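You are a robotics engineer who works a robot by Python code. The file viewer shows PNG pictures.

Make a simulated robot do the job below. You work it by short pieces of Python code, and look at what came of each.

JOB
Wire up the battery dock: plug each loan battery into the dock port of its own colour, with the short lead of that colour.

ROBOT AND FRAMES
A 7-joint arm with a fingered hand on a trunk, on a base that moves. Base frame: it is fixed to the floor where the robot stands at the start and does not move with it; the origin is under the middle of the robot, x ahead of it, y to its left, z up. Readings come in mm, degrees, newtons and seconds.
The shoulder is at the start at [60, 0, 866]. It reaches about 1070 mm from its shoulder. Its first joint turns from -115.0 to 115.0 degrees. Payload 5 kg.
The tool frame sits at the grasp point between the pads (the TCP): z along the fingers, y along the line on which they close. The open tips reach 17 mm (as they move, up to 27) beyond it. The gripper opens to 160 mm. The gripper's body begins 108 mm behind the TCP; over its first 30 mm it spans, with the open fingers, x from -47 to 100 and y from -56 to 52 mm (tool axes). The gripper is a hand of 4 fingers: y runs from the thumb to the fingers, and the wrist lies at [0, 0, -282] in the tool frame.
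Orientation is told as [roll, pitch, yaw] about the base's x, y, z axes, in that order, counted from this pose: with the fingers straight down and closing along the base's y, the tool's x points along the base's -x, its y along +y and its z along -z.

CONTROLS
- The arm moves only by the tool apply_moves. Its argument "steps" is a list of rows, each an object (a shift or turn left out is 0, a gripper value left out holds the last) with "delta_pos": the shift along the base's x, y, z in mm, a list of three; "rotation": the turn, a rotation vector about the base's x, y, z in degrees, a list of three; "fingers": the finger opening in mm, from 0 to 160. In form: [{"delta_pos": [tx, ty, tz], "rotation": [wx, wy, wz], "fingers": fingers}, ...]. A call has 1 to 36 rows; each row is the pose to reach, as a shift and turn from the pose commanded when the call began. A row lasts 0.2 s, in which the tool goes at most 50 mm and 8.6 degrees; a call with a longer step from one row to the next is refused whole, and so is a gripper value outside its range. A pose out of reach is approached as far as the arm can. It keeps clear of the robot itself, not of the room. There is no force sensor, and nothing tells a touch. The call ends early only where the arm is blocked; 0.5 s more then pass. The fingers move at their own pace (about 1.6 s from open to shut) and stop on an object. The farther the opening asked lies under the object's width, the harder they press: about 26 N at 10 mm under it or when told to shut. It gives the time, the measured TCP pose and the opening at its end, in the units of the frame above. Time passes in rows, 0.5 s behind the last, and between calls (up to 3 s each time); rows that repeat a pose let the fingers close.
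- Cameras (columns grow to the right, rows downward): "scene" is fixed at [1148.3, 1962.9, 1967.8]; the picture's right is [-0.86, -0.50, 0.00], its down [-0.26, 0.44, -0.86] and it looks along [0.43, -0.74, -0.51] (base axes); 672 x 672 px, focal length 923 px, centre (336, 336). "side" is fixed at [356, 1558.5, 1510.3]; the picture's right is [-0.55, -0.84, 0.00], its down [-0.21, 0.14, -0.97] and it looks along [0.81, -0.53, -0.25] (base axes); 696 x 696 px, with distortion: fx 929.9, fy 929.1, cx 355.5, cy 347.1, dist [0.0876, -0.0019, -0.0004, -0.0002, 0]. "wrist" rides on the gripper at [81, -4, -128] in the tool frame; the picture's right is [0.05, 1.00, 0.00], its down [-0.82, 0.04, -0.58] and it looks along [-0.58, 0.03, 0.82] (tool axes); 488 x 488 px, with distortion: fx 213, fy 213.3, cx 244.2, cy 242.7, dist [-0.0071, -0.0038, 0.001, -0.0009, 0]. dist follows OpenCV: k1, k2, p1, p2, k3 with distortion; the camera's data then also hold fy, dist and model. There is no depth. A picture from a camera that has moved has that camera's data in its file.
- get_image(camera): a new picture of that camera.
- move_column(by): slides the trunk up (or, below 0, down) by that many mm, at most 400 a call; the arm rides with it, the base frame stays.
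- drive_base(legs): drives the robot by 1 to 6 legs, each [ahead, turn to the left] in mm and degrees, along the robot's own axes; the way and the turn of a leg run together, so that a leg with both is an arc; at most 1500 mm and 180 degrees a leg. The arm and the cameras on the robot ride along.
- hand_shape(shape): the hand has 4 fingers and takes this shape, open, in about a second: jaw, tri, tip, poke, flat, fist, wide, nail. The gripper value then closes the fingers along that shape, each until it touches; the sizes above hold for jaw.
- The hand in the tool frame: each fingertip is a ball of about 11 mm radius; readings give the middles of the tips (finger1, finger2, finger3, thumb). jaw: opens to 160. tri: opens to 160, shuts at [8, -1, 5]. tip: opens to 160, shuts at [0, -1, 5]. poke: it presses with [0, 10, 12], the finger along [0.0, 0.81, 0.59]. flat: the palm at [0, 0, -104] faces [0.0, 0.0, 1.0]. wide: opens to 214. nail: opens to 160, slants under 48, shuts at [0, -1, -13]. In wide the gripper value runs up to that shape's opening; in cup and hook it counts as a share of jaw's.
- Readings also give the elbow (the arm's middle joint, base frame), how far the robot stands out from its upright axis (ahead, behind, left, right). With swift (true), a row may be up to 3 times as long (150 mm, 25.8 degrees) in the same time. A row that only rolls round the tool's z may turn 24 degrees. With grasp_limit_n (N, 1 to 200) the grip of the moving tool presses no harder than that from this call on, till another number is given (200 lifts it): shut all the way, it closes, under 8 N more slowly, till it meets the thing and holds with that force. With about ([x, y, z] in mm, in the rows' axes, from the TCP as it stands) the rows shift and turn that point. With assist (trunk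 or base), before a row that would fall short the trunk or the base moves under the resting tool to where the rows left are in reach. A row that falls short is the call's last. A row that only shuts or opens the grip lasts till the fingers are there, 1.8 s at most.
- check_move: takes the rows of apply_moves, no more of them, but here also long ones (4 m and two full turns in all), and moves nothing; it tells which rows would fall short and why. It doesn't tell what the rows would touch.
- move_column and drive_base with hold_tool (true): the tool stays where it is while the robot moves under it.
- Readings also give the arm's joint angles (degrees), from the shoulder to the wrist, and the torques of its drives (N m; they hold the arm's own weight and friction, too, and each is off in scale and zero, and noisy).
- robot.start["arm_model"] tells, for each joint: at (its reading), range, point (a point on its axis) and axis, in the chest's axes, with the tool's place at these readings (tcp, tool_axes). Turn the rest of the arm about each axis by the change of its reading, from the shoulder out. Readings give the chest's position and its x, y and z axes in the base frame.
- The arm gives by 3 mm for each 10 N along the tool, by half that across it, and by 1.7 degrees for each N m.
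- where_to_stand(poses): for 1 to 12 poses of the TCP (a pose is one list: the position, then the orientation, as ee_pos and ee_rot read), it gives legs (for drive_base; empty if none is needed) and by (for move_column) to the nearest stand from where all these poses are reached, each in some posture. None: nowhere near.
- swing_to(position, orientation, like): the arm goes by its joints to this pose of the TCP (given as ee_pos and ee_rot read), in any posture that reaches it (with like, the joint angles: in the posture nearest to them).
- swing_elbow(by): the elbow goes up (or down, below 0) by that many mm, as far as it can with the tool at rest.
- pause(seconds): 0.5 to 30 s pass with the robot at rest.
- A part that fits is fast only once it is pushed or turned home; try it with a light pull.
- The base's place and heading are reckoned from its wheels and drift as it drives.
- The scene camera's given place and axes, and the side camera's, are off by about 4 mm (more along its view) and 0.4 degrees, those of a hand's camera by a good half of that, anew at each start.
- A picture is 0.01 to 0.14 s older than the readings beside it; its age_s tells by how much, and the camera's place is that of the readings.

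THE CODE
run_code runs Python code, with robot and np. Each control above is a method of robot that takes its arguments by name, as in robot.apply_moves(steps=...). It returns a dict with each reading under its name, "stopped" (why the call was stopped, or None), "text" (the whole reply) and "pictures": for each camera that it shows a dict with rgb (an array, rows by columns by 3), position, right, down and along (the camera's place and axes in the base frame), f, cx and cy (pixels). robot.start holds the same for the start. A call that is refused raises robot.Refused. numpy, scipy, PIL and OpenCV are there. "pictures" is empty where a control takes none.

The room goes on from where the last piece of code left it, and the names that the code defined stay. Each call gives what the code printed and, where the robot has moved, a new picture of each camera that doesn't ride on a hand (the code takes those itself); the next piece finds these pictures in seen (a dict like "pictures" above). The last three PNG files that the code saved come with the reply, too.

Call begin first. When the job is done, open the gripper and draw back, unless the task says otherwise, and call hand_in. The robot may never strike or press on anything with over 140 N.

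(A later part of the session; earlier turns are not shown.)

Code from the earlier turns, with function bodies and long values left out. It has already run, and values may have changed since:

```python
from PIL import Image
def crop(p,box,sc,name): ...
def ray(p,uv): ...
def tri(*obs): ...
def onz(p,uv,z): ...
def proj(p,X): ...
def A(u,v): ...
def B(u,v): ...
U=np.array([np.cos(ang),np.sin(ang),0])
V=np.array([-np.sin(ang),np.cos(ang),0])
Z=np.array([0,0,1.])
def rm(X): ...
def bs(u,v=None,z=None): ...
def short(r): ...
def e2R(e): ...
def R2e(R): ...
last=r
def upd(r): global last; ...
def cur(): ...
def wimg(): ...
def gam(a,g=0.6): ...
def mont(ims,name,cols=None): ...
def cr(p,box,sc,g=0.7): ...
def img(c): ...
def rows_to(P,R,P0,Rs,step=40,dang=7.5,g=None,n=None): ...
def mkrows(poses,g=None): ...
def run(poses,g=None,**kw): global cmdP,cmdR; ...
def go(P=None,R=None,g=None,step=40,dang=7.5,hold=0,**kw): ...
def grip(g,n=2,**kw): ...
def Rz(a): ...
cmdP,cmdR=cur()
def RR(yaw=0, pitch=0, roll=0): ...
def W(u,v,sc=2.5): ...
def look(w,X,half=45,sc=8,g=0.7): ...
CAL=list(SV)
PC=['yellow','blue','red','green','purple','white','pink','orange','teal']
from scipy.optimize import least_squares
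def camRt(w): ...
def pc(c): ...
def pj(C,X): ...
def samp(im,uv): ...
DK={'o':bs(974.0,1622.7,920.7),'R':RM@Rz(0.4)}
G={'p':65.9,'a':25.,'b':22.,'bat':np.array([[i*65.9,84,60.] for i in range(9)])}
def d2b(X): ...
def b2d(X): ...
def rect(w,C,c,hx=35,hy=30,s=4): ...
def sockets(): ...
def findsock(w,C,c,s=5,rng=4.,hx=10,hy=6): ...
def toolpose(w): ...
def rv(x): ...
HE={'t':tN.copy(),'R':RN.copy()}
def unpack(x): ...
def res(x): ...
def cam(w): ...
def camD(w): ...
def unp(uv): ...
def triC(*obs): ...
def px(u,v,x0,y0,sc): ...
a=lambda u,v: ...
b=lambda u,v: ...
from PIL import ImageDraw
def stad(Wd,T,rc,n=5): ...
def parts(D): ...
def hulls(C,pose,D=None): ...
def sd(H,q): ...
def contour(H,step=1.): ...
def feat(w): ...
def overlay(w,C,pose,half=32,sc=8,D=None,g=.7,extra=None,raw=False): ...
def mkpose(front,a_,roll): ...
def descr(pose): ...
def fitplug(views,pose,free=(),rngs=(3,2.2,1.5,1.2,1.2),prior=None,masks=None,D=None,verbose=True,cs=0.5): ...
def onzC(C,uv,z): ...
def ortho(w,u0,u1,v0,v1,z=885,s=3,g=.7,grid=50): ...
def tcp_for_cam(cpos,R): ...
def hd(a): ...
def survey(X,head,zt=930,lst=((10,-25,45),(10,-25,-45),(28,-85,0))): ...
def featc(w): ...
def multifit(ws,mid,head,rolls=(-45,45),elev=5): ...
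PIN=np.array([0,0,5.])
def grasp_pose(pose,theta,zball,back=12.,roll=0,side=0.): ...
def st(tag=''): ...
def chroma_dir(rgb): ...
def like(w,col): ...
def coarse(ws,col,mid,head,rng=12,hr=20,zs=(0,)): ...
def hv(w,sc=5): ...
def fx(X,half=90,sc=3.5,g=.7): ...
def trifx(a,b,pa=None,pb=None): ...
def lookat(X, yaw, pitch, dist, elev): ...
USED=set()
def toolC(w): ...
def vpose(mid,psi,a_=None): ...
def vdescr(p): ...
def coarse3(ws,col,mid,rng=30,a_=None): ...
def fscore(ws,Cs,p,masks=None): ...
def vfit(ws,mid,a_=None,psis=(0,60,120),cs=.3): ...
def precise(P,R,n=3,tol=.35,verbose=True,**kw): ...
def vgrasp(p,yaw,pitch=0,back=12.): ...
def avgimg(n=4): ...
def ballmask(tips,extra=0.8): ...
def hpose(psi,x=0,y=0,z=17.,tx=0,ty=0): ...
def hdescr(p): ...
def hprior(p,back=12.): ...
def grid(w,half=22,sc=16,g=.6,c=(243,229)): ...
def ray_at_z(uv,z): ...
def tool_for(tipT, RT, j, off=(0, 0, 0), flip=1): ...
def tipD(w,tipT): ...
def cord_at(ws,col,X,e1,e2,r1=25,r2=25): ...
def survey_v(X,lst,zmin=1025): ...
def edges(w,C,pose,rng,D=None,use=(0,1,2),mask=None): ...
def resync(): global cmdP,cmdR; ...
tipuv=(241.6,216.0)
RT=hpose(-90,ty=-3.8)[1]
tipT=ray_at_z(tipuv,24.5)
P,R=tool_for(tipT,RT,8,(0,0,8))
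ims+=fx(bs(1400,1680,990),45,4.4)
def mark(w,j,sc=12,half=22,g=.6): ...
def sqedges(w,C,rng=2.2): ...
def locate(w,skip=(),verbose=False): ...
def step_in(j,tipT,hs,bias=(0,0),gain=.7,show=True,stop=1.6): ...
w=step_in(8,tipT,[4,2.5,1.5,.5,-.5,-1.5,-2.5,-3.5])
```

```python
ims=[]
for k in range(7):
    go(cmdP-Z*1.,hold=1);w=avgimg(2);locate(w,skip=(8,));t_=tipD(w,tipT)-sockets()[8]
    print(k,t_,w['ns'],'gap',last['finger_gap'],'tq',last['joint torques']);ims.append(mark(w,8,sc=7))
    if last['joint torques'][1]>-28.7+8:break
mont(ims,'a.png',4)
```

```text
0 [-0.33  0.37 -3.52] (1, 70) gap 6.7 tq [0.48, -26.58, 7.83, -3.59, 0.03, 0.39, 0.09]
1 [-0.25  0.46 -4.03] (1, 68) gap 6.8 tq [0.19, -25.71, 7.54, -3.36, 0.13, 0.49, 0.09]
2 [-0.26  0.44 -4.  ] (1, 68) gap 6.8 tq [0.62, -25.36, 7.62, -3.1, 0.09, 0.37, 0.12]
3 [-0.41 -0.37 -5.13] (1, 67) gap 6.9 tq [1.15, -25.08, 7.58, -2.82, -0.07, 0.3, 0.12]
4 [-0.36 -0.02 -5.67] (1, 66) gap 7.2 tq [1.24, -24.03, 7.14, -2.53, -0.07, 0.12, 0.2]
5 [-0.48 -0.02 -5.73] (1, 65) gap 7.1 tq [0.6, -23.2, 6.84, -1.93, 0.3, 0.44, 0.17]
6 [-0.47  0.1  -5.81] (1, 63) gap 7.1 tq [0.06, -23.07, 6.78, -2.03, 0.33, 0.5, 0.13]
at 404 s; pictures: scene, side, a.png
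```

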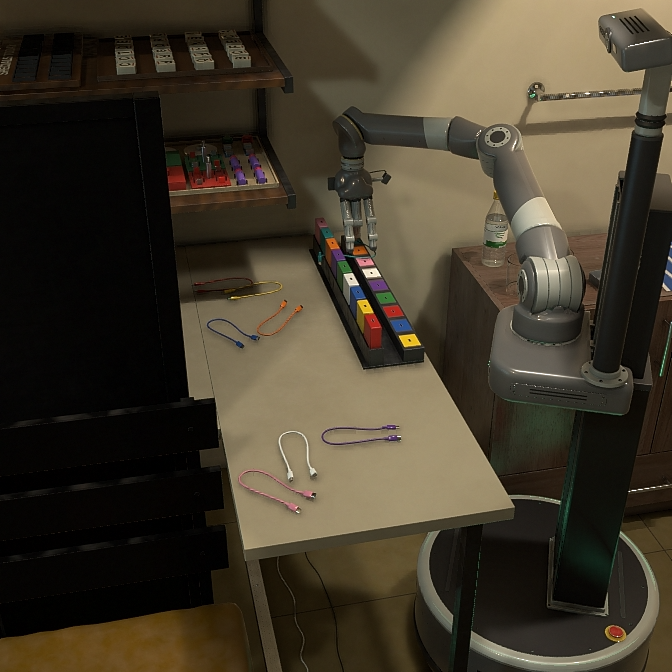

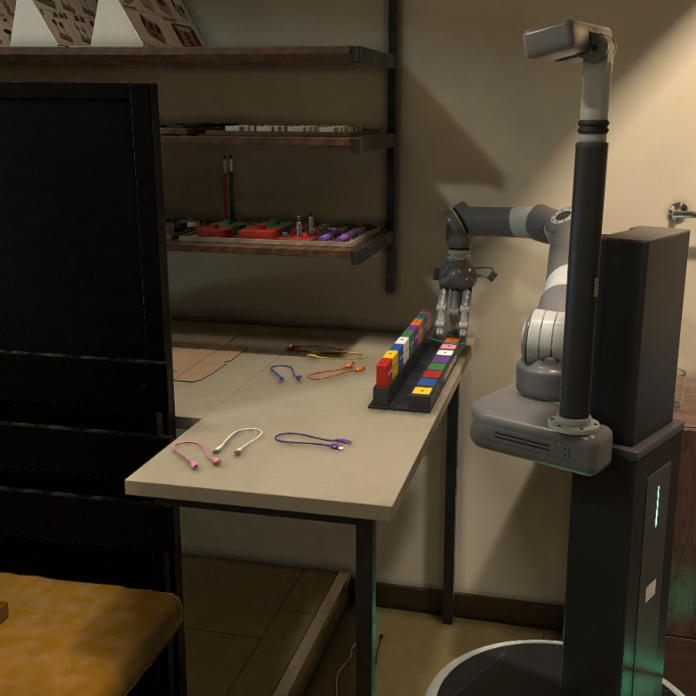

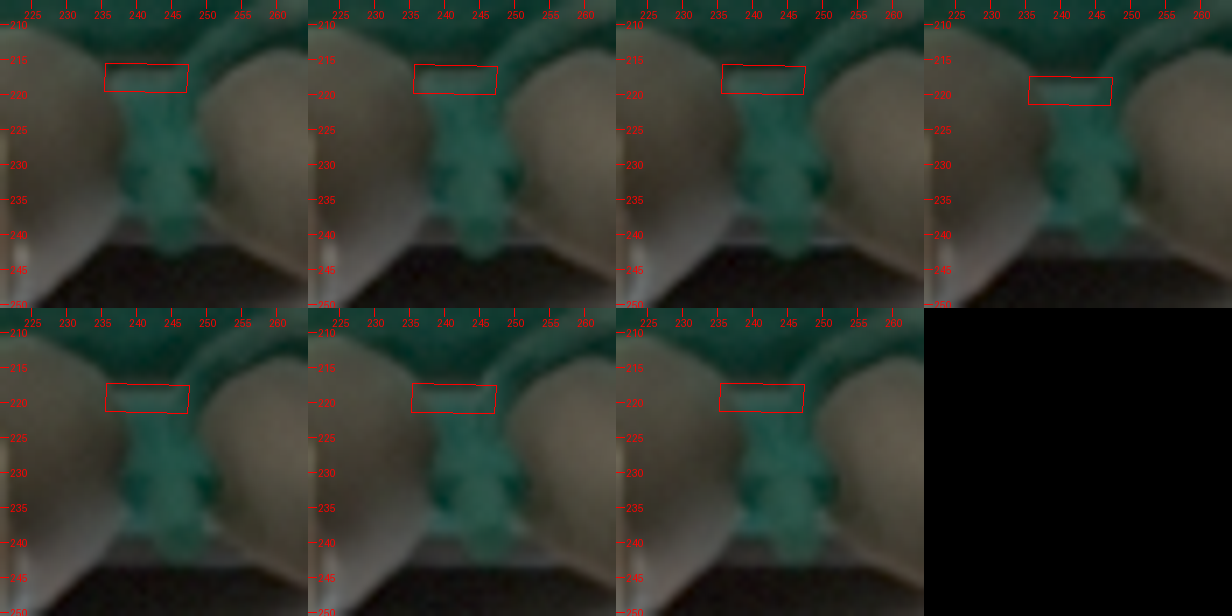

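```python
ims=[]
for dz in (2.5,2,1,1,1):
    go(cmdP+Z*dz,hold=1);w=avgimg(2);locate(w,skip=(8,));t_=tipD(w,tipT)-sockets()[8]
    print(dz,t_,w['ns'],'gap',last['finger_gap'],'tq',last['joint torques']);ims.append(mark(w,8,sc=7))
mont(ims,'a.png',5)
```

```text
2.5 [-0.35  0.09 -5.7 ] (1, 66) gap 7.1 tq [0.1, -24.74, 7.44, -3.23, 0.0, 0.32, 0.04]
2 [-0.35  0.16 -5.36] (1, 66) gap 7.1 tq [0.66, -26.81, 8.13, -3.61, -0.02, 0.24, 0.09]
1 [-0.44  0.3  -5.43] (1, 67) gap 7.1 tq [0.71, -27.21, 8.16, -4.08, -0.11, 0.19, 0.09]
1 [-0.52  0.34 -5.26] (1, 68) gap 6.9 tq [0.61, -28.13, 8.95, -4.31, -0.2, 0.24, 0.17]
1 [-0.41  0.27 -4.84] (1, 69) gap 6.9 tq [0.76, -29.28, 9.27, -4.66, -0.09, 0.24, 0.15]
at 406 s; pictures: scene, side, a.png
```

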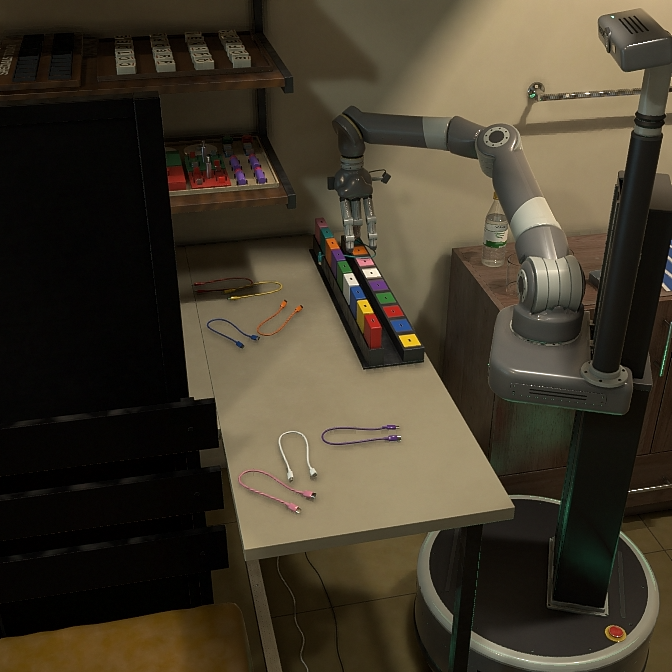

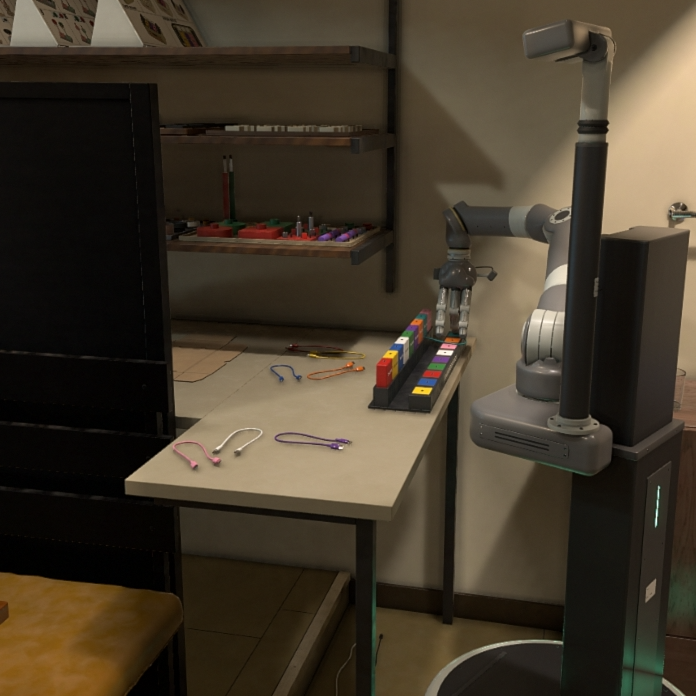

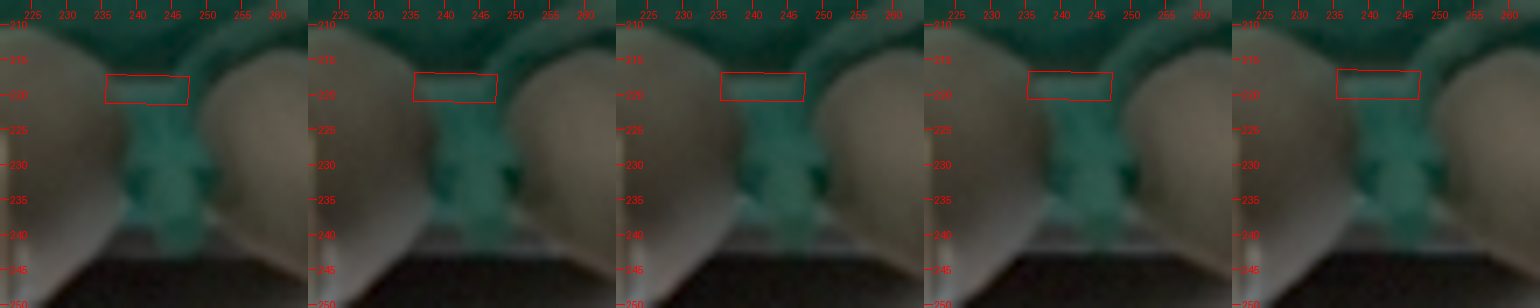

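```python
ims=[]
for dz in (1,1,1):
    go(cmdP+Z*dz,hold=1);w=avgimg(2);locate(w,skip=(8,));t_=tipD(w,tipT)-sockets()[8]
    print(dz,t_,w['ns'],'gap',last['finger_gap'],'tq',last['joint torques']);ims.append(mark(w,8,sc=7))
mont(ims,'a.png',5)
```

```text
1 [-0.2   0.02 -4.08] (1, 67) gap 6.6 tq [0.58, -30.31, 9.81, -5.38, -0.18, 0.3, 0.07]
1 [-0.73  0.15 -1.7 ] (1, 67) gap 6.6 tq [0.38, -28.62, 9.32, -4.31, 0.06, 0.38, 0.08]
1 [-0.61  0.36 -0.84] (1, 67) gap 6.6 tq [0.38, -28.53, 9.05, -4.57, 0.07, 0.35, 0.08]
at 408 s; pictures: scene, side, a.png
```

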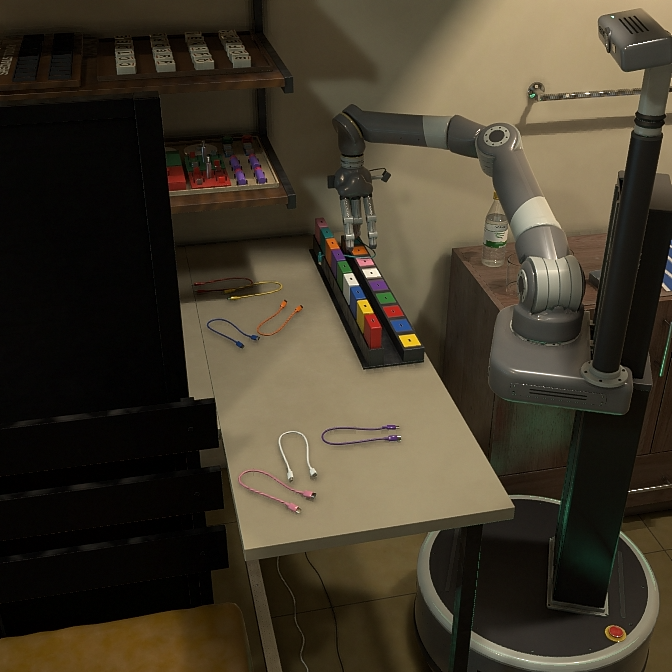

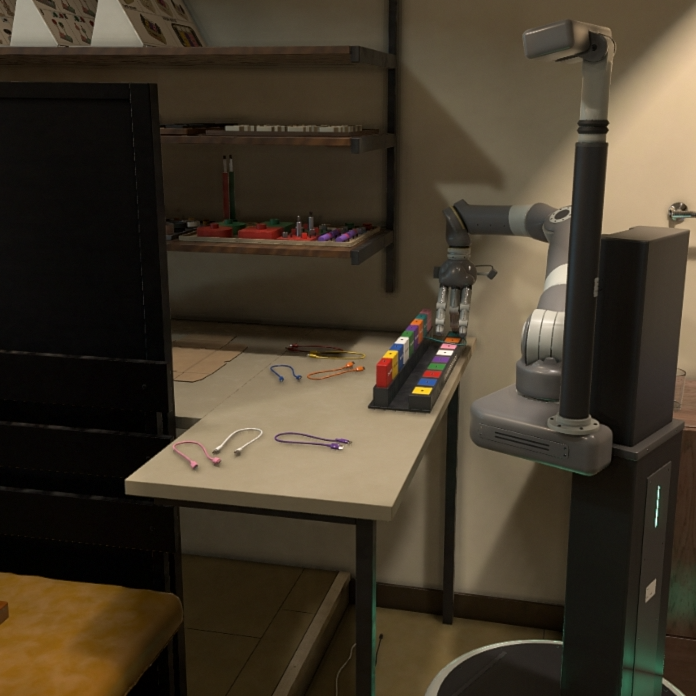

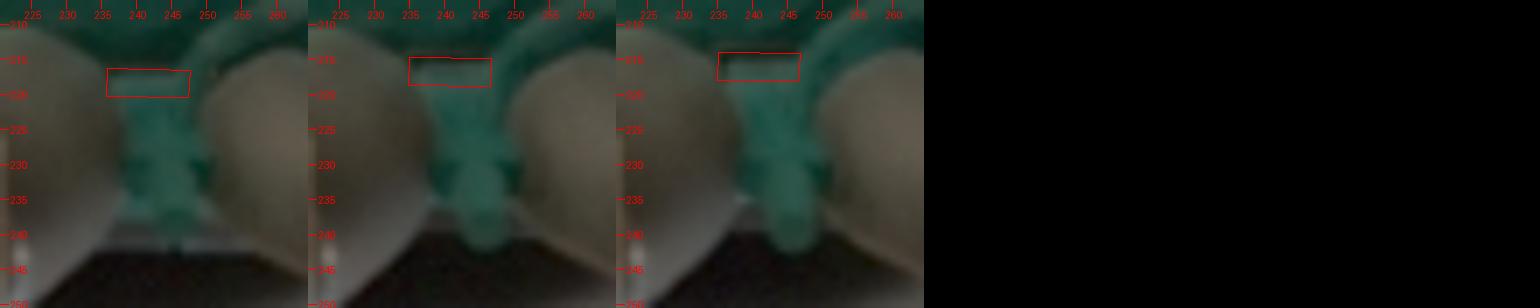

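```python
for dz in (-2,-2,-2,-2,-2,-1.5):
    go(cmdP+Z*dz,hold=1);w=wimg();locate(w,skip=(8,));t_=tipD(w,tipT)-sockets()[8]
    print(dz,t_,w['ns'],'gap',last['finger_gap'],'tq',last['joint torques'])
go(cmdP+Z*5.5,hold=1);print(last['joint torques'])
grip(20,4,grasp_limit_n=200);w=wimg();locate(w,skip=(8,));ims=[mark(w,8,sc=8)]
go(cmdP+Z*45,step=8)
USED.add(8)
XS=d2b(sockets()[8])
ws=[]
for ya,pi in [(-15,30),(-60,30)]:
    P,R=lookat(XS+Z*10,ya,pi,150,38);P[2]=max(P[2],1010 if ya<-30 else 985);print(rm(P));go(P,R,hold=1);w=avgimg(3);locate(w);ws.append(w)
def seated(j,depth=7.7,psi=0): 
    p=vpose(d2b(sockets()[j])+Z*(7.9+7.7-depth),psi+0.5);return p
ims+=[overlay(w,cam(w),seated(8),half=22,sc=8) for w in ws]+[overlay(w,cam(w),seated(8),half=22,sc=8,raw=True) for w in ws]
mont(ims,'a.png',5)
```

```text
-2 [-0.55 -0.66 -2.27] (1, 68) gap 6.6 tq [1.04, -27.65, 9.13, -3.91, -0.06, 0.2, 0.14]
-2 [-0.28  0.47 -3.23] (1, 71) gap 6.8 tq [0.54, -27.34, 8.14, -3.93, -0.12, 0.22, 0.11]
-2 [-0.65  0.7  -4.39] (1, 66) gap 6.9 tq [0.72, -26.05, 8.14, -3.11, 0.17, 0.39, 0.15]
-2 [-0.95  0.01 -5.77] (1, 68) gap 7.1 tq [0.68, -24.22, 7.39, -2.06, 0.47, 0.66, 0.2]
-2 [-0.77  0.08 -6.11] (1, 67) gap 7.1 tq [0.42, -23.31, 6.47, -1.79, 0.13, 0.36, 0.14]
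-1.5 [-0.69  0.05 -6.04] (1, 66) gap 7.2 tq [0.33, -21.92, 6.35, -1.21, 0.64, 0.58, 0.17]
[0.84, -26.62, 8.41, -2.96, 0.35, 0.5, 0.16]
[1501.86 1643.28  985.  ]
[1513.94 1637.75 1010.  ]
at 418 s; pictures: scene, side, a.png
```

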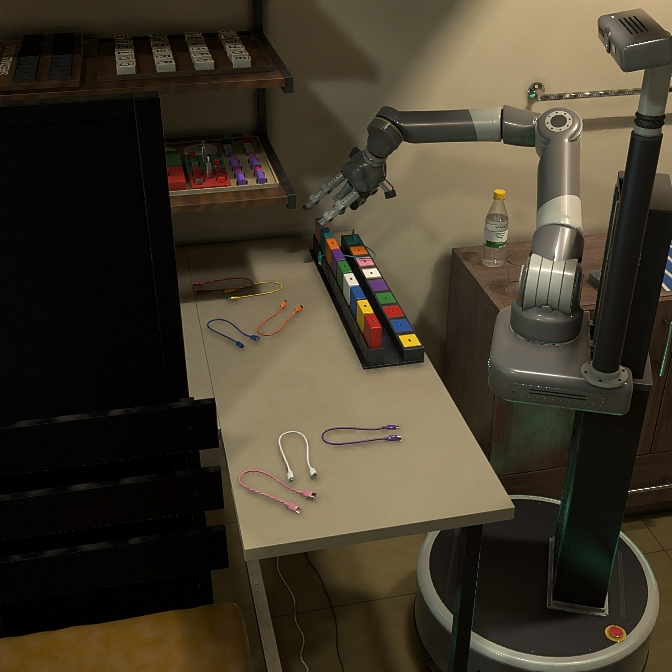

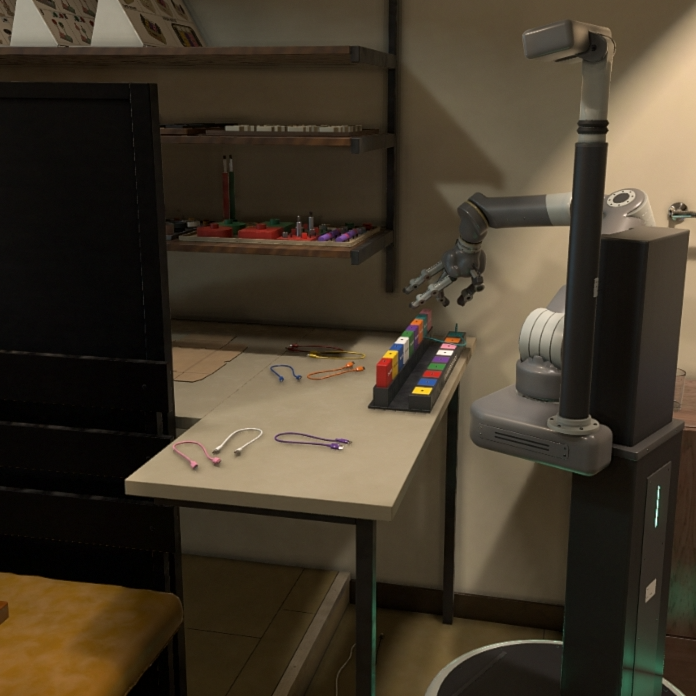

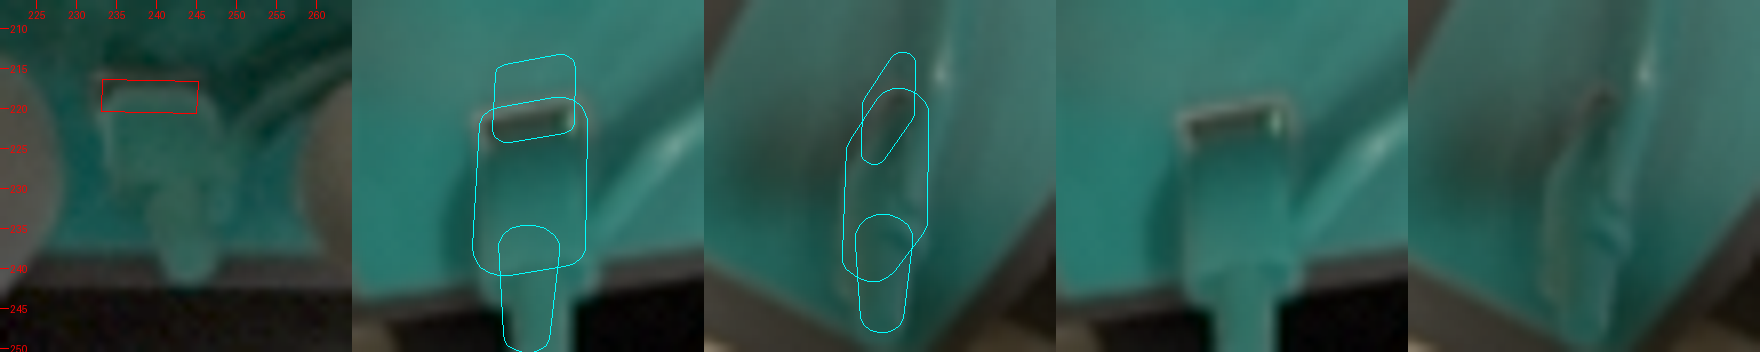

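```python
XT=XS+Z*28
mont([look(w,XT,22,12,.6) for w in ws],'a.png')
for w in ws: print(np.round(proj(w,XT)[0]).astype(int)-22)
```

```text
[218 154]
[223 129]
at 418 s; pictures: a.png
```

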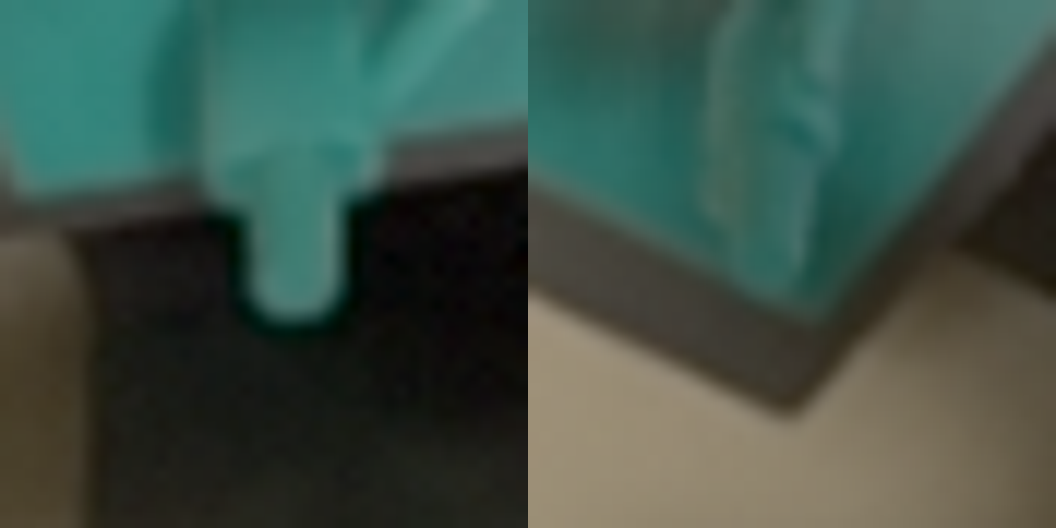

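```python
X,e=triC((cam(ws[0]),px(296,294,218,154,12)),(cam(ws[1]),px(772-528,275,223,129,12)));top=b2d(X)-sockets()[8];print(top,e)
R=RR(0.5,0,3.8);c=d2b(sockets()[8]+np.array([top[0]*.8,0,26.]));P=c-R@PIN
go(P+Z*45,R,g=18);go(P+Z*12,step=8,hold=1);go(P,step=4,hold=1);w=precise(P,R,n=2)
ims=[mark(w,8,sc=7)]
grip(1,4,grasp_limit_n=8);st()
for k in range(8):
    go(cmdP-Z*1.5,hold=1);w=avgimg(2);locate(w);t_=tipD(w,PIN)-sockets()[8]
    print(k,t_,w['ns'],'gap',last['finger_gap'],'tq',last['joint torques']);ims.append(mark(w,8,sc=7))
    if k==0:tq0=last['joint torques'][1]
    if last['joint torques'][1]>tq0+8:break
mont(ims,'a.png',5)
```

```text
[-1.57 -0.81 30.79] [0.17 0.17]
 prec (0, 84) [-0.54  0.9  -0.58] [ 0.08 -0.33  0.3 ]
 prec (0, 85) [-0.11 -0.33  0.46] [ 0.18  0.16 -0.18]
 err [ 0.09 -0.14  1.7 ] rot [-0.14  0.17  0.11] gap 6.7 tips [[0.1, 13.4, 6.0], [0.2, -14.8, 4.2]] idle -2.3 -4.4 tq [0.66, -28.35, 8.74, -4.43, -0.1, 0.16, 0.1]
0 [-1.15 -0.01 26.07] (1, 77) gap 6.7 tq [0.65, -26.84, 8.28, -4.04, -0.17, -0.04, 0.19]
1 [-1.5   0.13 25.3 ] (1, 77) gap 6.6 tq [1.26, -26.58, 7.93, -3.59, -0.2, -0.08, 0.16]
2 [-1.93  0.13 24.95] (1, 76) gap 7.0 tq [0.82, -25.58, 7.79, -3.76, -0.36, 0.04, 0.14]
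3 [-1.6   0.07 24.04] (1, 73) gap 7.4 tq [1.27, -24.36, 6.71, -3.29, -0.67, -0.32, 0.11]
4 [-2.39  0.15 23.47] (1, 78) gap 7.8 tq [1.51, -24.05, 6.63, -3.3, -0.81, -0.34, 0.13]
5 [-2.59  0.31 22.68] (2, 80) gap 8.1 tq [1.63, -23.7, 6.16, -3.26, -1.04, -0.56, 0.13]
6 [-2.71  0.37 22.31] (2, 76) gap 8.1 tq [1.46, -23.14, 5.74, -3.21, -1.15, -0.55, 0.11]
STOP None err [-1.7   0.57  9.7 ] 0.18704533890029318 [71.9, 61.7, 69.6, 65.0, -87.0, 106.6, -163.1]
7 [-2.7   0.44 22.13] (2, 78) gap 7.6 tq [2.33, -22.46, 5.45, -2.46, -1.02, -0.59, 0.13]
at 430 s; pictures: scene, side, a.png
```

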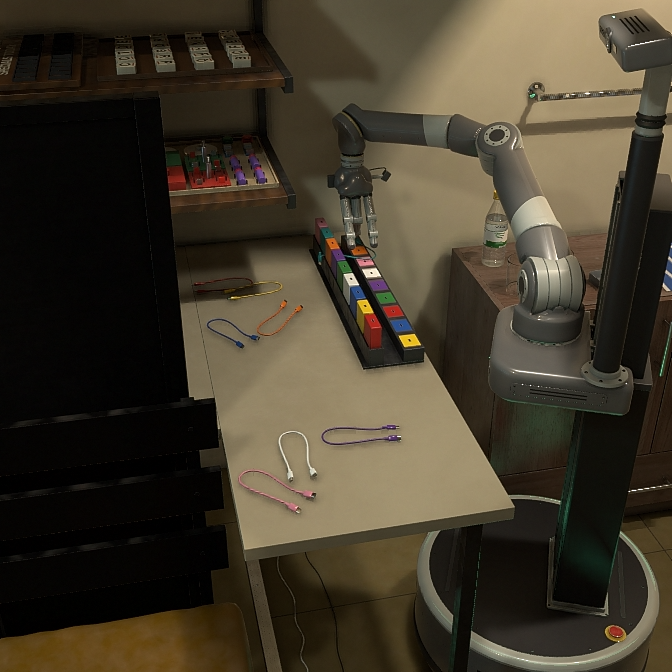

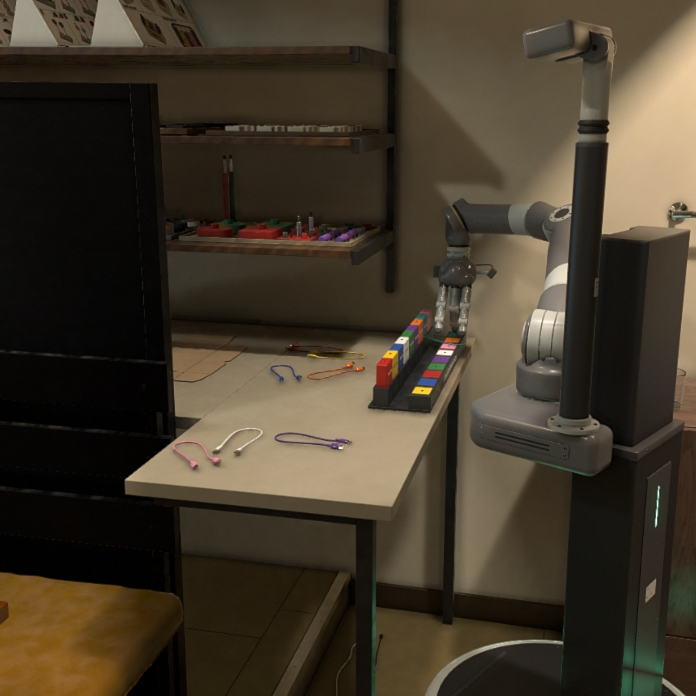

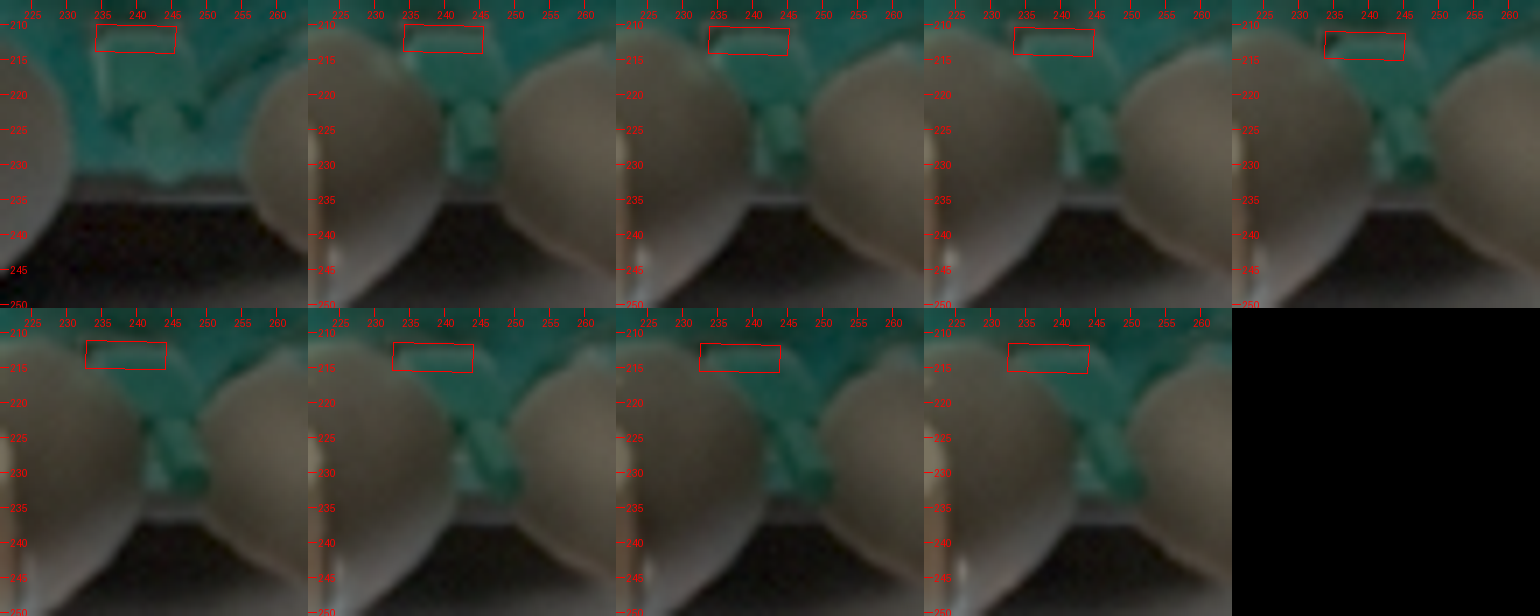

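```python
go(cmdP+Z*8+U*1.5,step=4,hold=1);st()
grip(20,4,grasp_limit_n=200);w=avgimg(2);locate(w);ims=[mark(w,8,sc=8)]
go(cmdP+Z*30,step=8)
def plugview(j,lst=((-15,30,985),(-60,30,1010))):
    XS=d2b(sockets()[j]);ws=[]
    for ya,pi,zm in lst:
        P,R=lookat(XS+Z*10,ya,pi,150,38);P[2]=max(P[2],zm+sockets()[j][2]);go(P,R,hold=1);w=avgimg(3);locate(w);ws.append(w)
    return ws
ws=plugview(8)
ims+=[overlay(w,cam(w),seated(8,3),half=28,sc=8,raw=True) for w in ws]
mont(ims,'a.png',5)
```

```text
err [-1.43 -1.34  1.9 ] rot [-0.43  0.07  0.21] gap 8.3 tips [[-0.8, 13.4, 6.1], [-0.4, -14.1, 3.2]] idle -1.6 -3.0 tq [1.3, -26.86, 7.96, -4.26, -0.82, -0.35, 0.17]
at 438 s; pictures: scene, side
```

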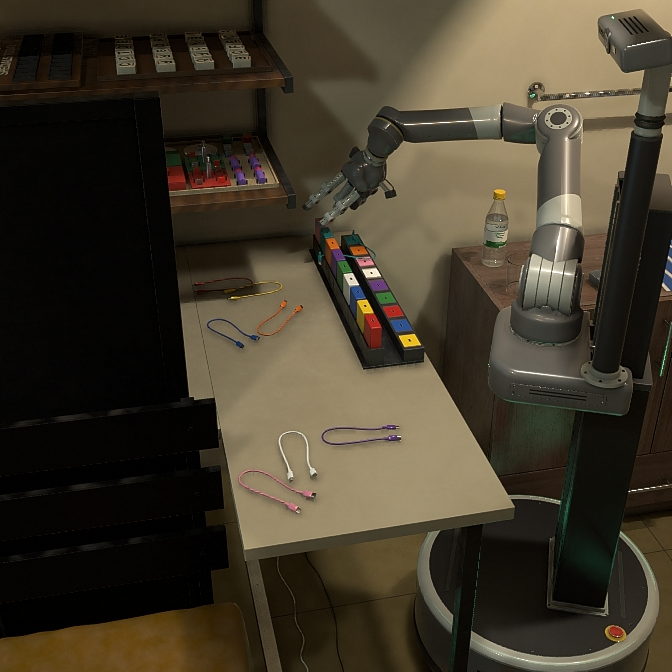

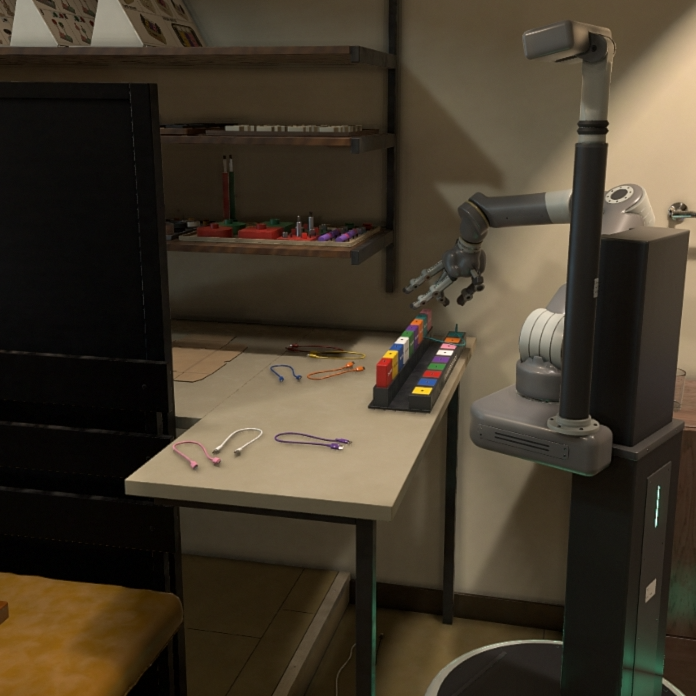

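View /workdir/runs/start0/a.png

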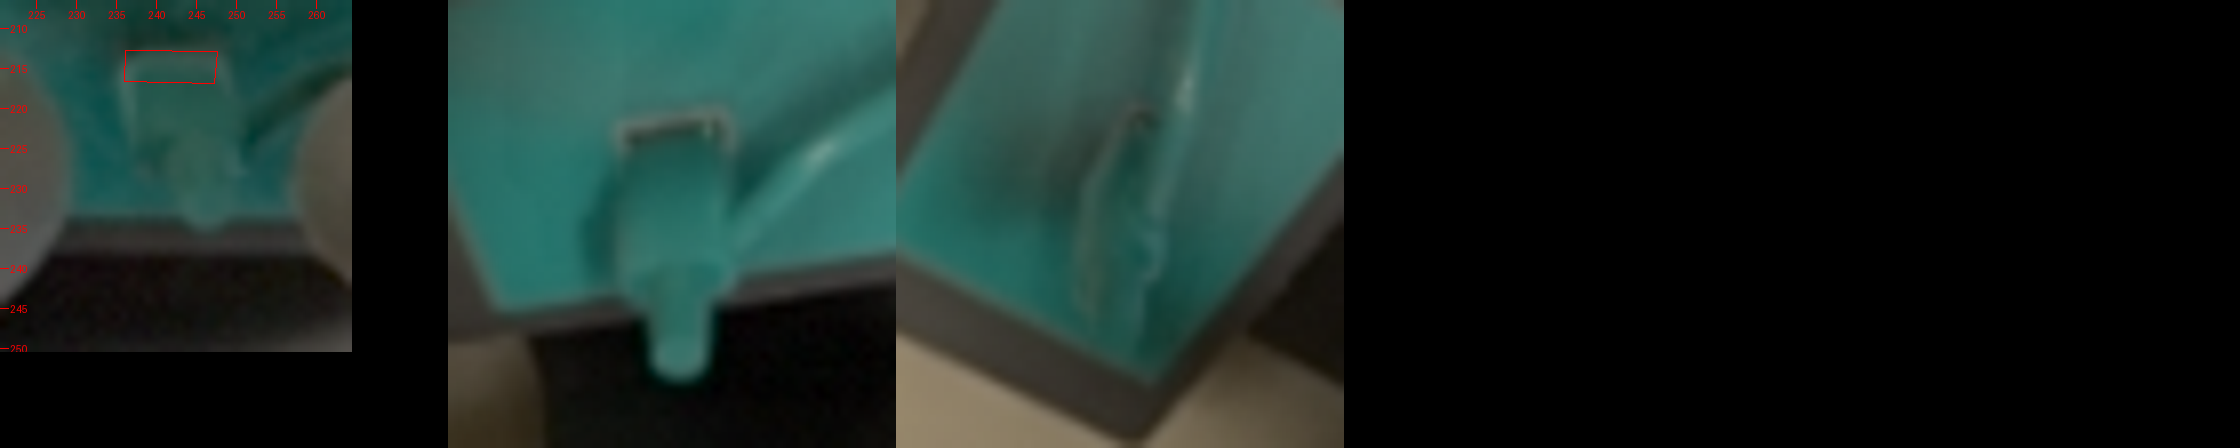

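```python
GRV=np.array([0,0.4,14.5])
R=RR(0.5,0,0);P=d2b(sockets()[8]+np.array([-.7,-.3,36.]))-R@GRV
go(P+Z*25,R,g=0,grasp_limit_n=200);grip(0,5);st()
go(P,step=6,hold=1);w=precise(P,R,n=3)
ims=[mark(w,8,sc=7)];tq0=last['joint torques'][1];print(tq0)
for k in range(14):
    go(cmdP-Z*1.5,hold=1);w=wimg();locate(w);t_=tipD(w,GRV)-sockets()[8]
    print(k,t_,w['ns'],'tq',last['joint torques']);ims.append(mark(w,8,sc=7))
    if last['joint torques'][1]>tq0+8:break
mont(ims,'a.png',5)
```

```text
err [-0.01 -0.89  0.01] rot [-0.1 -0.3  0.5] gap 0.0 tips [[0.1, 6.5, 6.5], [0.4, -10.3, 2.8]] idle -1.0 4.3 tq [0.69, -27.4, 8.75, -5.06, -0.12, 0.15, 0.12]
 prec (1, 94) [-0.37  0.41 -1.07] [-0.25 -0.09  0.42]
 prec (1, 95) [0.5  0.42 0.27] [ 0.32 -0.22 -0.06]
 prec (1, 93) [ 0.16 -0.08  0.84] [-0.21 -0.14 -0.13]
-27.37
0 [-0.8   0.02 33.92] (1, 91) tq [0.41, -27.58, 8.95, -4.82, -0.2, 0.07, 0.16]
1 [-0.78  0.11 32.9 ] (1, 90) tq [1.09, -27.44, 9.0, -4.42, -0.1, 0.04, 0.17]
2 [-0.67 -1.09 31.08] (1, 98) tq [0.61, -28.01, 9.25, -4.63, 0.0, 0.08, 0.12]
3 [-0.42  0.19 29.81] (1, 96) tq [0.56, -27.67, 9.19, -4.47, -0.13, 0.08, 0.18]
4 [-0.31  0.17 28.54] (1, 98) tq [0.94, -27.53, 9.15, -4.56, -0.12, 0.07, 0.17]
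5 [-0.24 -0.43 26.54] (1, 92) tq [0.47, -27.47, 8.9, -4.9, -0.18, 0.13, 0.14]
6 [-0.9  -0.29 25.4 ] (1, 89) tq [0.69, -27.78, 9.29, -4.75, -0.1, 0.23, 0.06]
7 [-0.58 -0.21 23.86] (1, 85) tq [0.46, -27.51, 9.17, -4.61, -0.18, 0.05, 0.16]
8 [-0.62 -0.09 23.25] (1, 85) tq [0.27, -25.72, 8.39, -4.5, -0.19, -0.1, 0.1]
9 [-0.95  0.23 22.95] (1, 85) tq [0.85, -25.5, 8.23, -4.11, -0.41, 0.04, 0.07]
10 [-2.25 -0.15 22.71] (1, 84) tq [2.14, -24.1, 7.12, -3.59, -0.96, -0.43, 0.16]
11 [-1.87  0.27 22.33] (1, 87) tq [1.34, -22.56, 6.12, -3.73, -1.29, -0.46, 0.1]
12 [-2.27  0.67 22.13] (1, 84) tq [1.6, -22.32, 5.83, -3.42, -1.32, -0.74, 0.15]
13 [-1.98  0.23 19.5 ] (1, 88) tq [2.59, -22.76, 6.07, -3.3, -1.32, -0.56, 0.19]
at 451 s; pictures: scene, side, a.png
```

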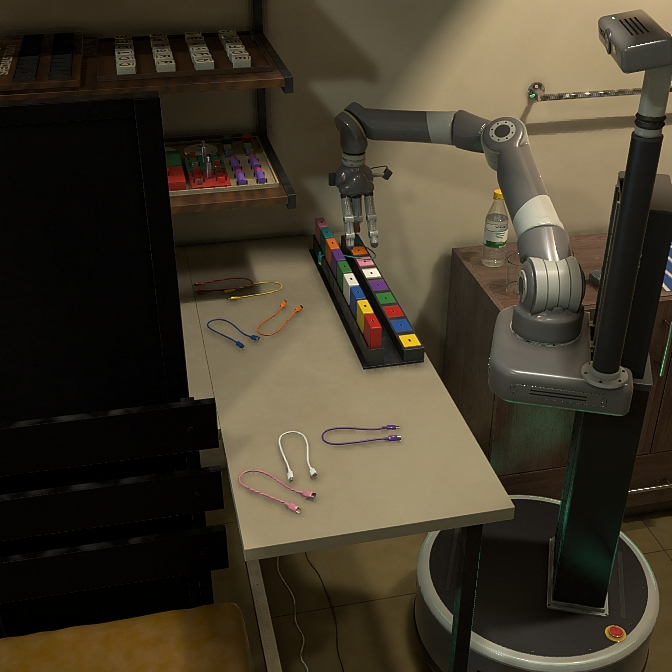

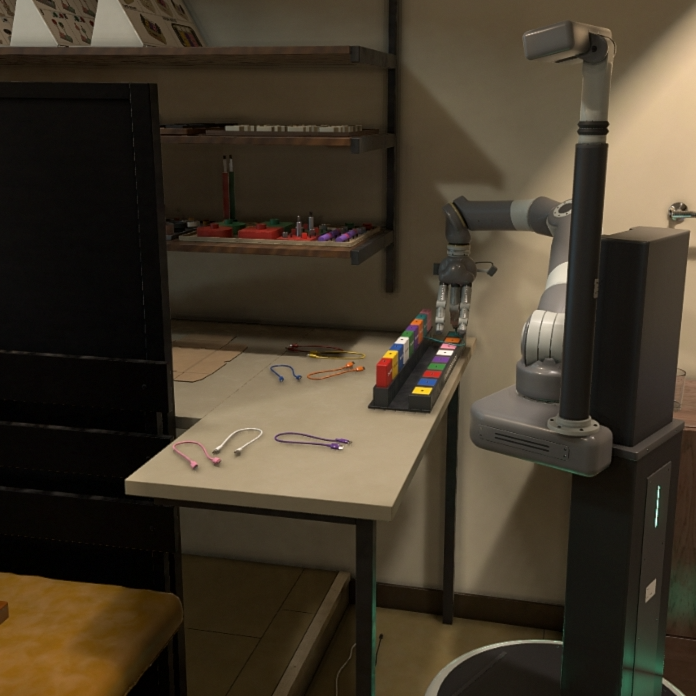

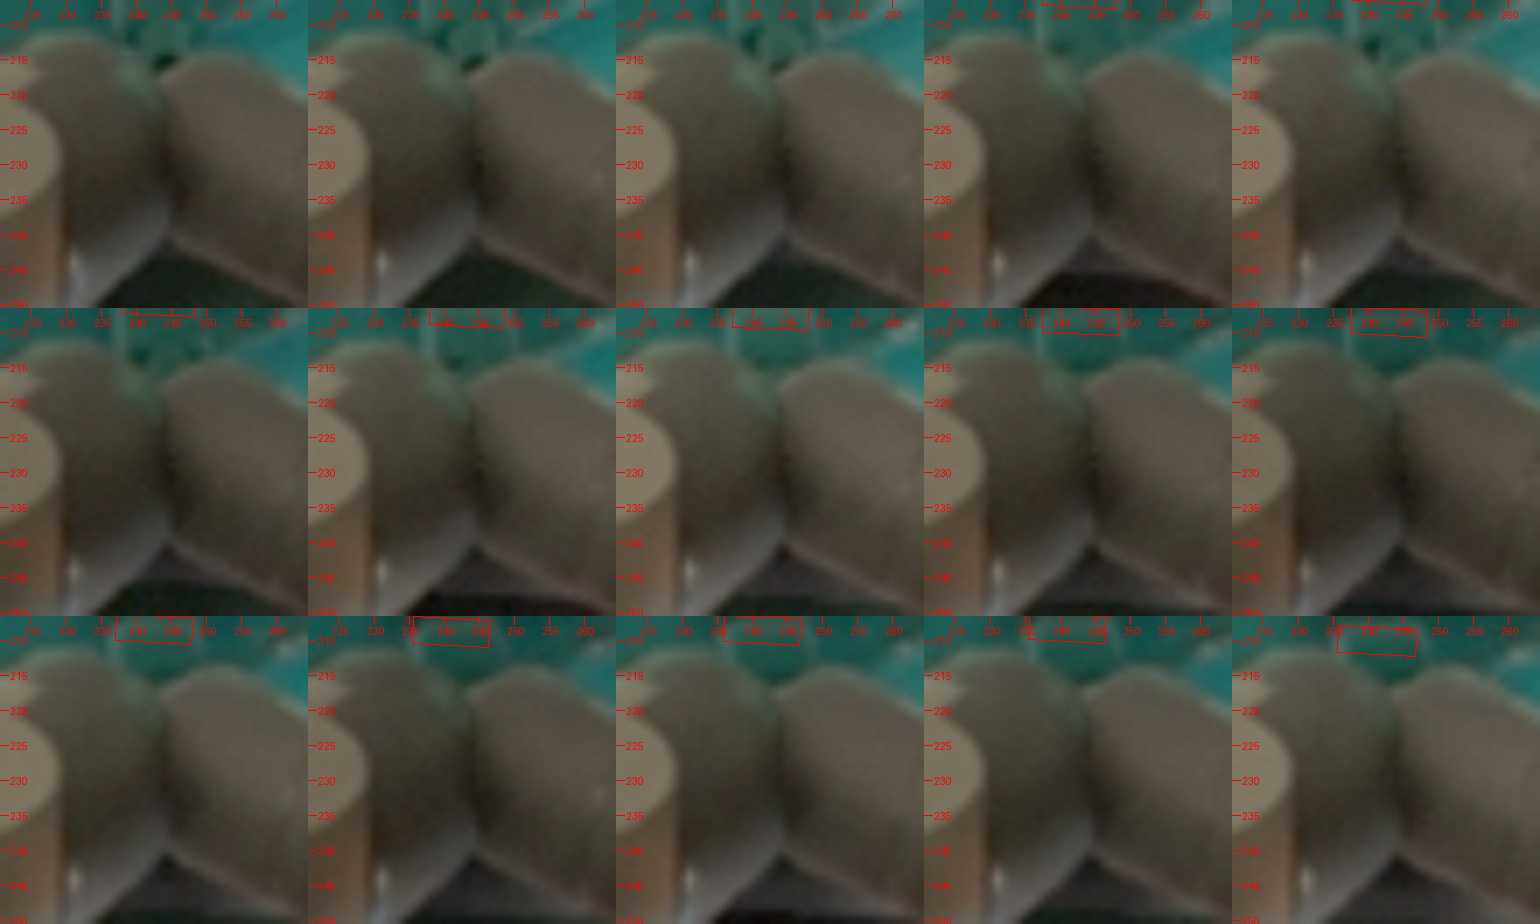

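```python
for k in range(4):
    go(cmdP-Z*1.5+U*.4,hold=1);w=wimg();locate(w);t_=tipD(w,GRV)-sockets()[8]
    print(k,t_,w['ns'],'tq',last['joint torques'])
go(cmdP+Z*20,step=5);go(cmdP+Z*25,g=20);resync()
ws=plugview(8)
ims=[overlay(w,cam(w),seated(8,7.),half=28,sc=8,raw=r_) for r_ in (True,False) for w in ws]
mont(ims,'a.png',4)
```

```text
0 [-1.34  0.22 19.05] (1, 86) tq [2.71, -22.18, 5.6, -2.87, -1.23, -0.32, 0.16]
1 [-0.54  0.55 18.65] (1, 86) tq [1.48, -21.09, 4.97, -2.79, -1.12, -0.18, 0.08]
STOP None err [-0.99  0.56  8.61] 0.5509878943631951 [73.5, 59.2, 69.5, 68.7, -85.2, 101.7, -159.5]
2 [-0.48  0.48 18.45] (1, 86) tq [2.36, -20.16, 4.48, -1.97, -0.9, -0.08, 0.18]
STOP None err [-1.32  0.49 10.11] 0.5509878943631951 [73.5, 59.3, 69.4, 68.7, -85.1, 101.6, -159.5]
3 [-0.42  0.4  18.38] (1, 87) tq [2.39, -18.91, 3.64, -2.18, -1.28, -0.28, 0.05]
at 459 s; pictures: scene, side, a.png
```

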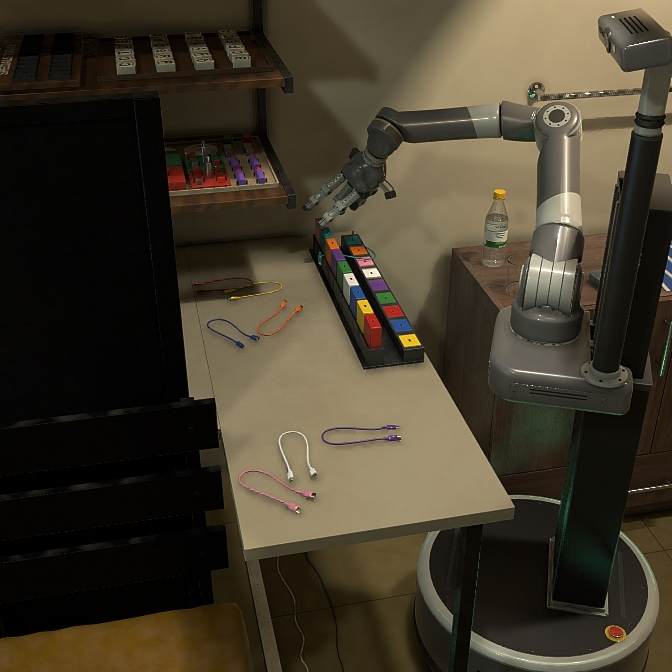

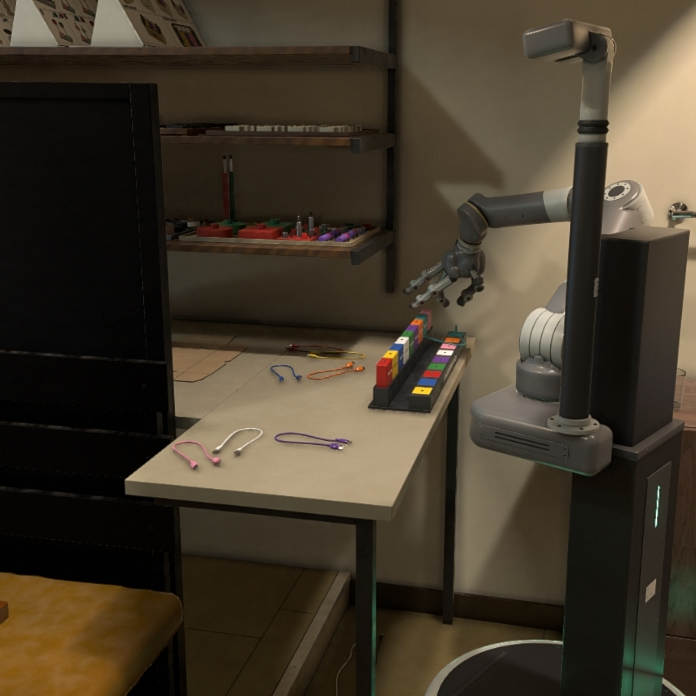

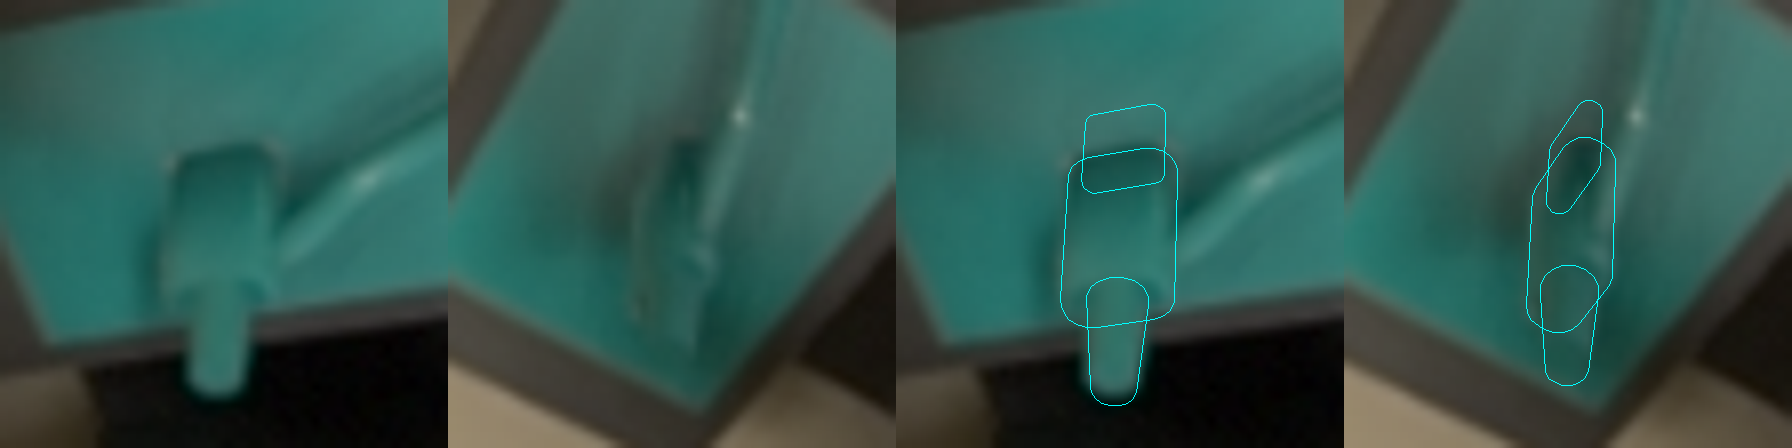

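```python
go(bs(1450,1680,1060),RR(-30,15),g=160)
XA=bs(1400,1745,925)
ws=survey_v(XA,[(-15,5,170,76),(-60,10,170,64),(-105,10,170,64)],zmin=1020)
go(bs(1400,1690,1050),RR(-15,5),hold=1);w=wimg();locate(w)
m=coarse3(ws,'teal',XA,25)
mont([look(w_,XA,70,3.4) for w_ in ws]+[look(w,bs(1420,1650,935),100,2.4)],'a.png')
for v_ in (1690,1675,1660,1645,1630):
    X,s_=cord_at(ws[1:]+[w],'teal',bs(1395,v_,940),U,Z);print(rm(X),round(s_,2))
```

```text
STOP None err [ 1.96 -4.52 -0.5 ] 3.366035818854525 [60.7, 56.0, 74.0, 66.9, -81.2, 99.7, -130.0]
coarse 0.79 [1402.56 1733.06  914.  ]
[1420. 1690.  956.] 0.66
[1391.5 1675.   936.5] 0.87
[1385.5 1660.   930.5] 0.97
[1378.5 1645.   925.5] 0.77
[1372.  1630.   928.5] 0.65
at 469 s; pictures: scene, side, a.png
```

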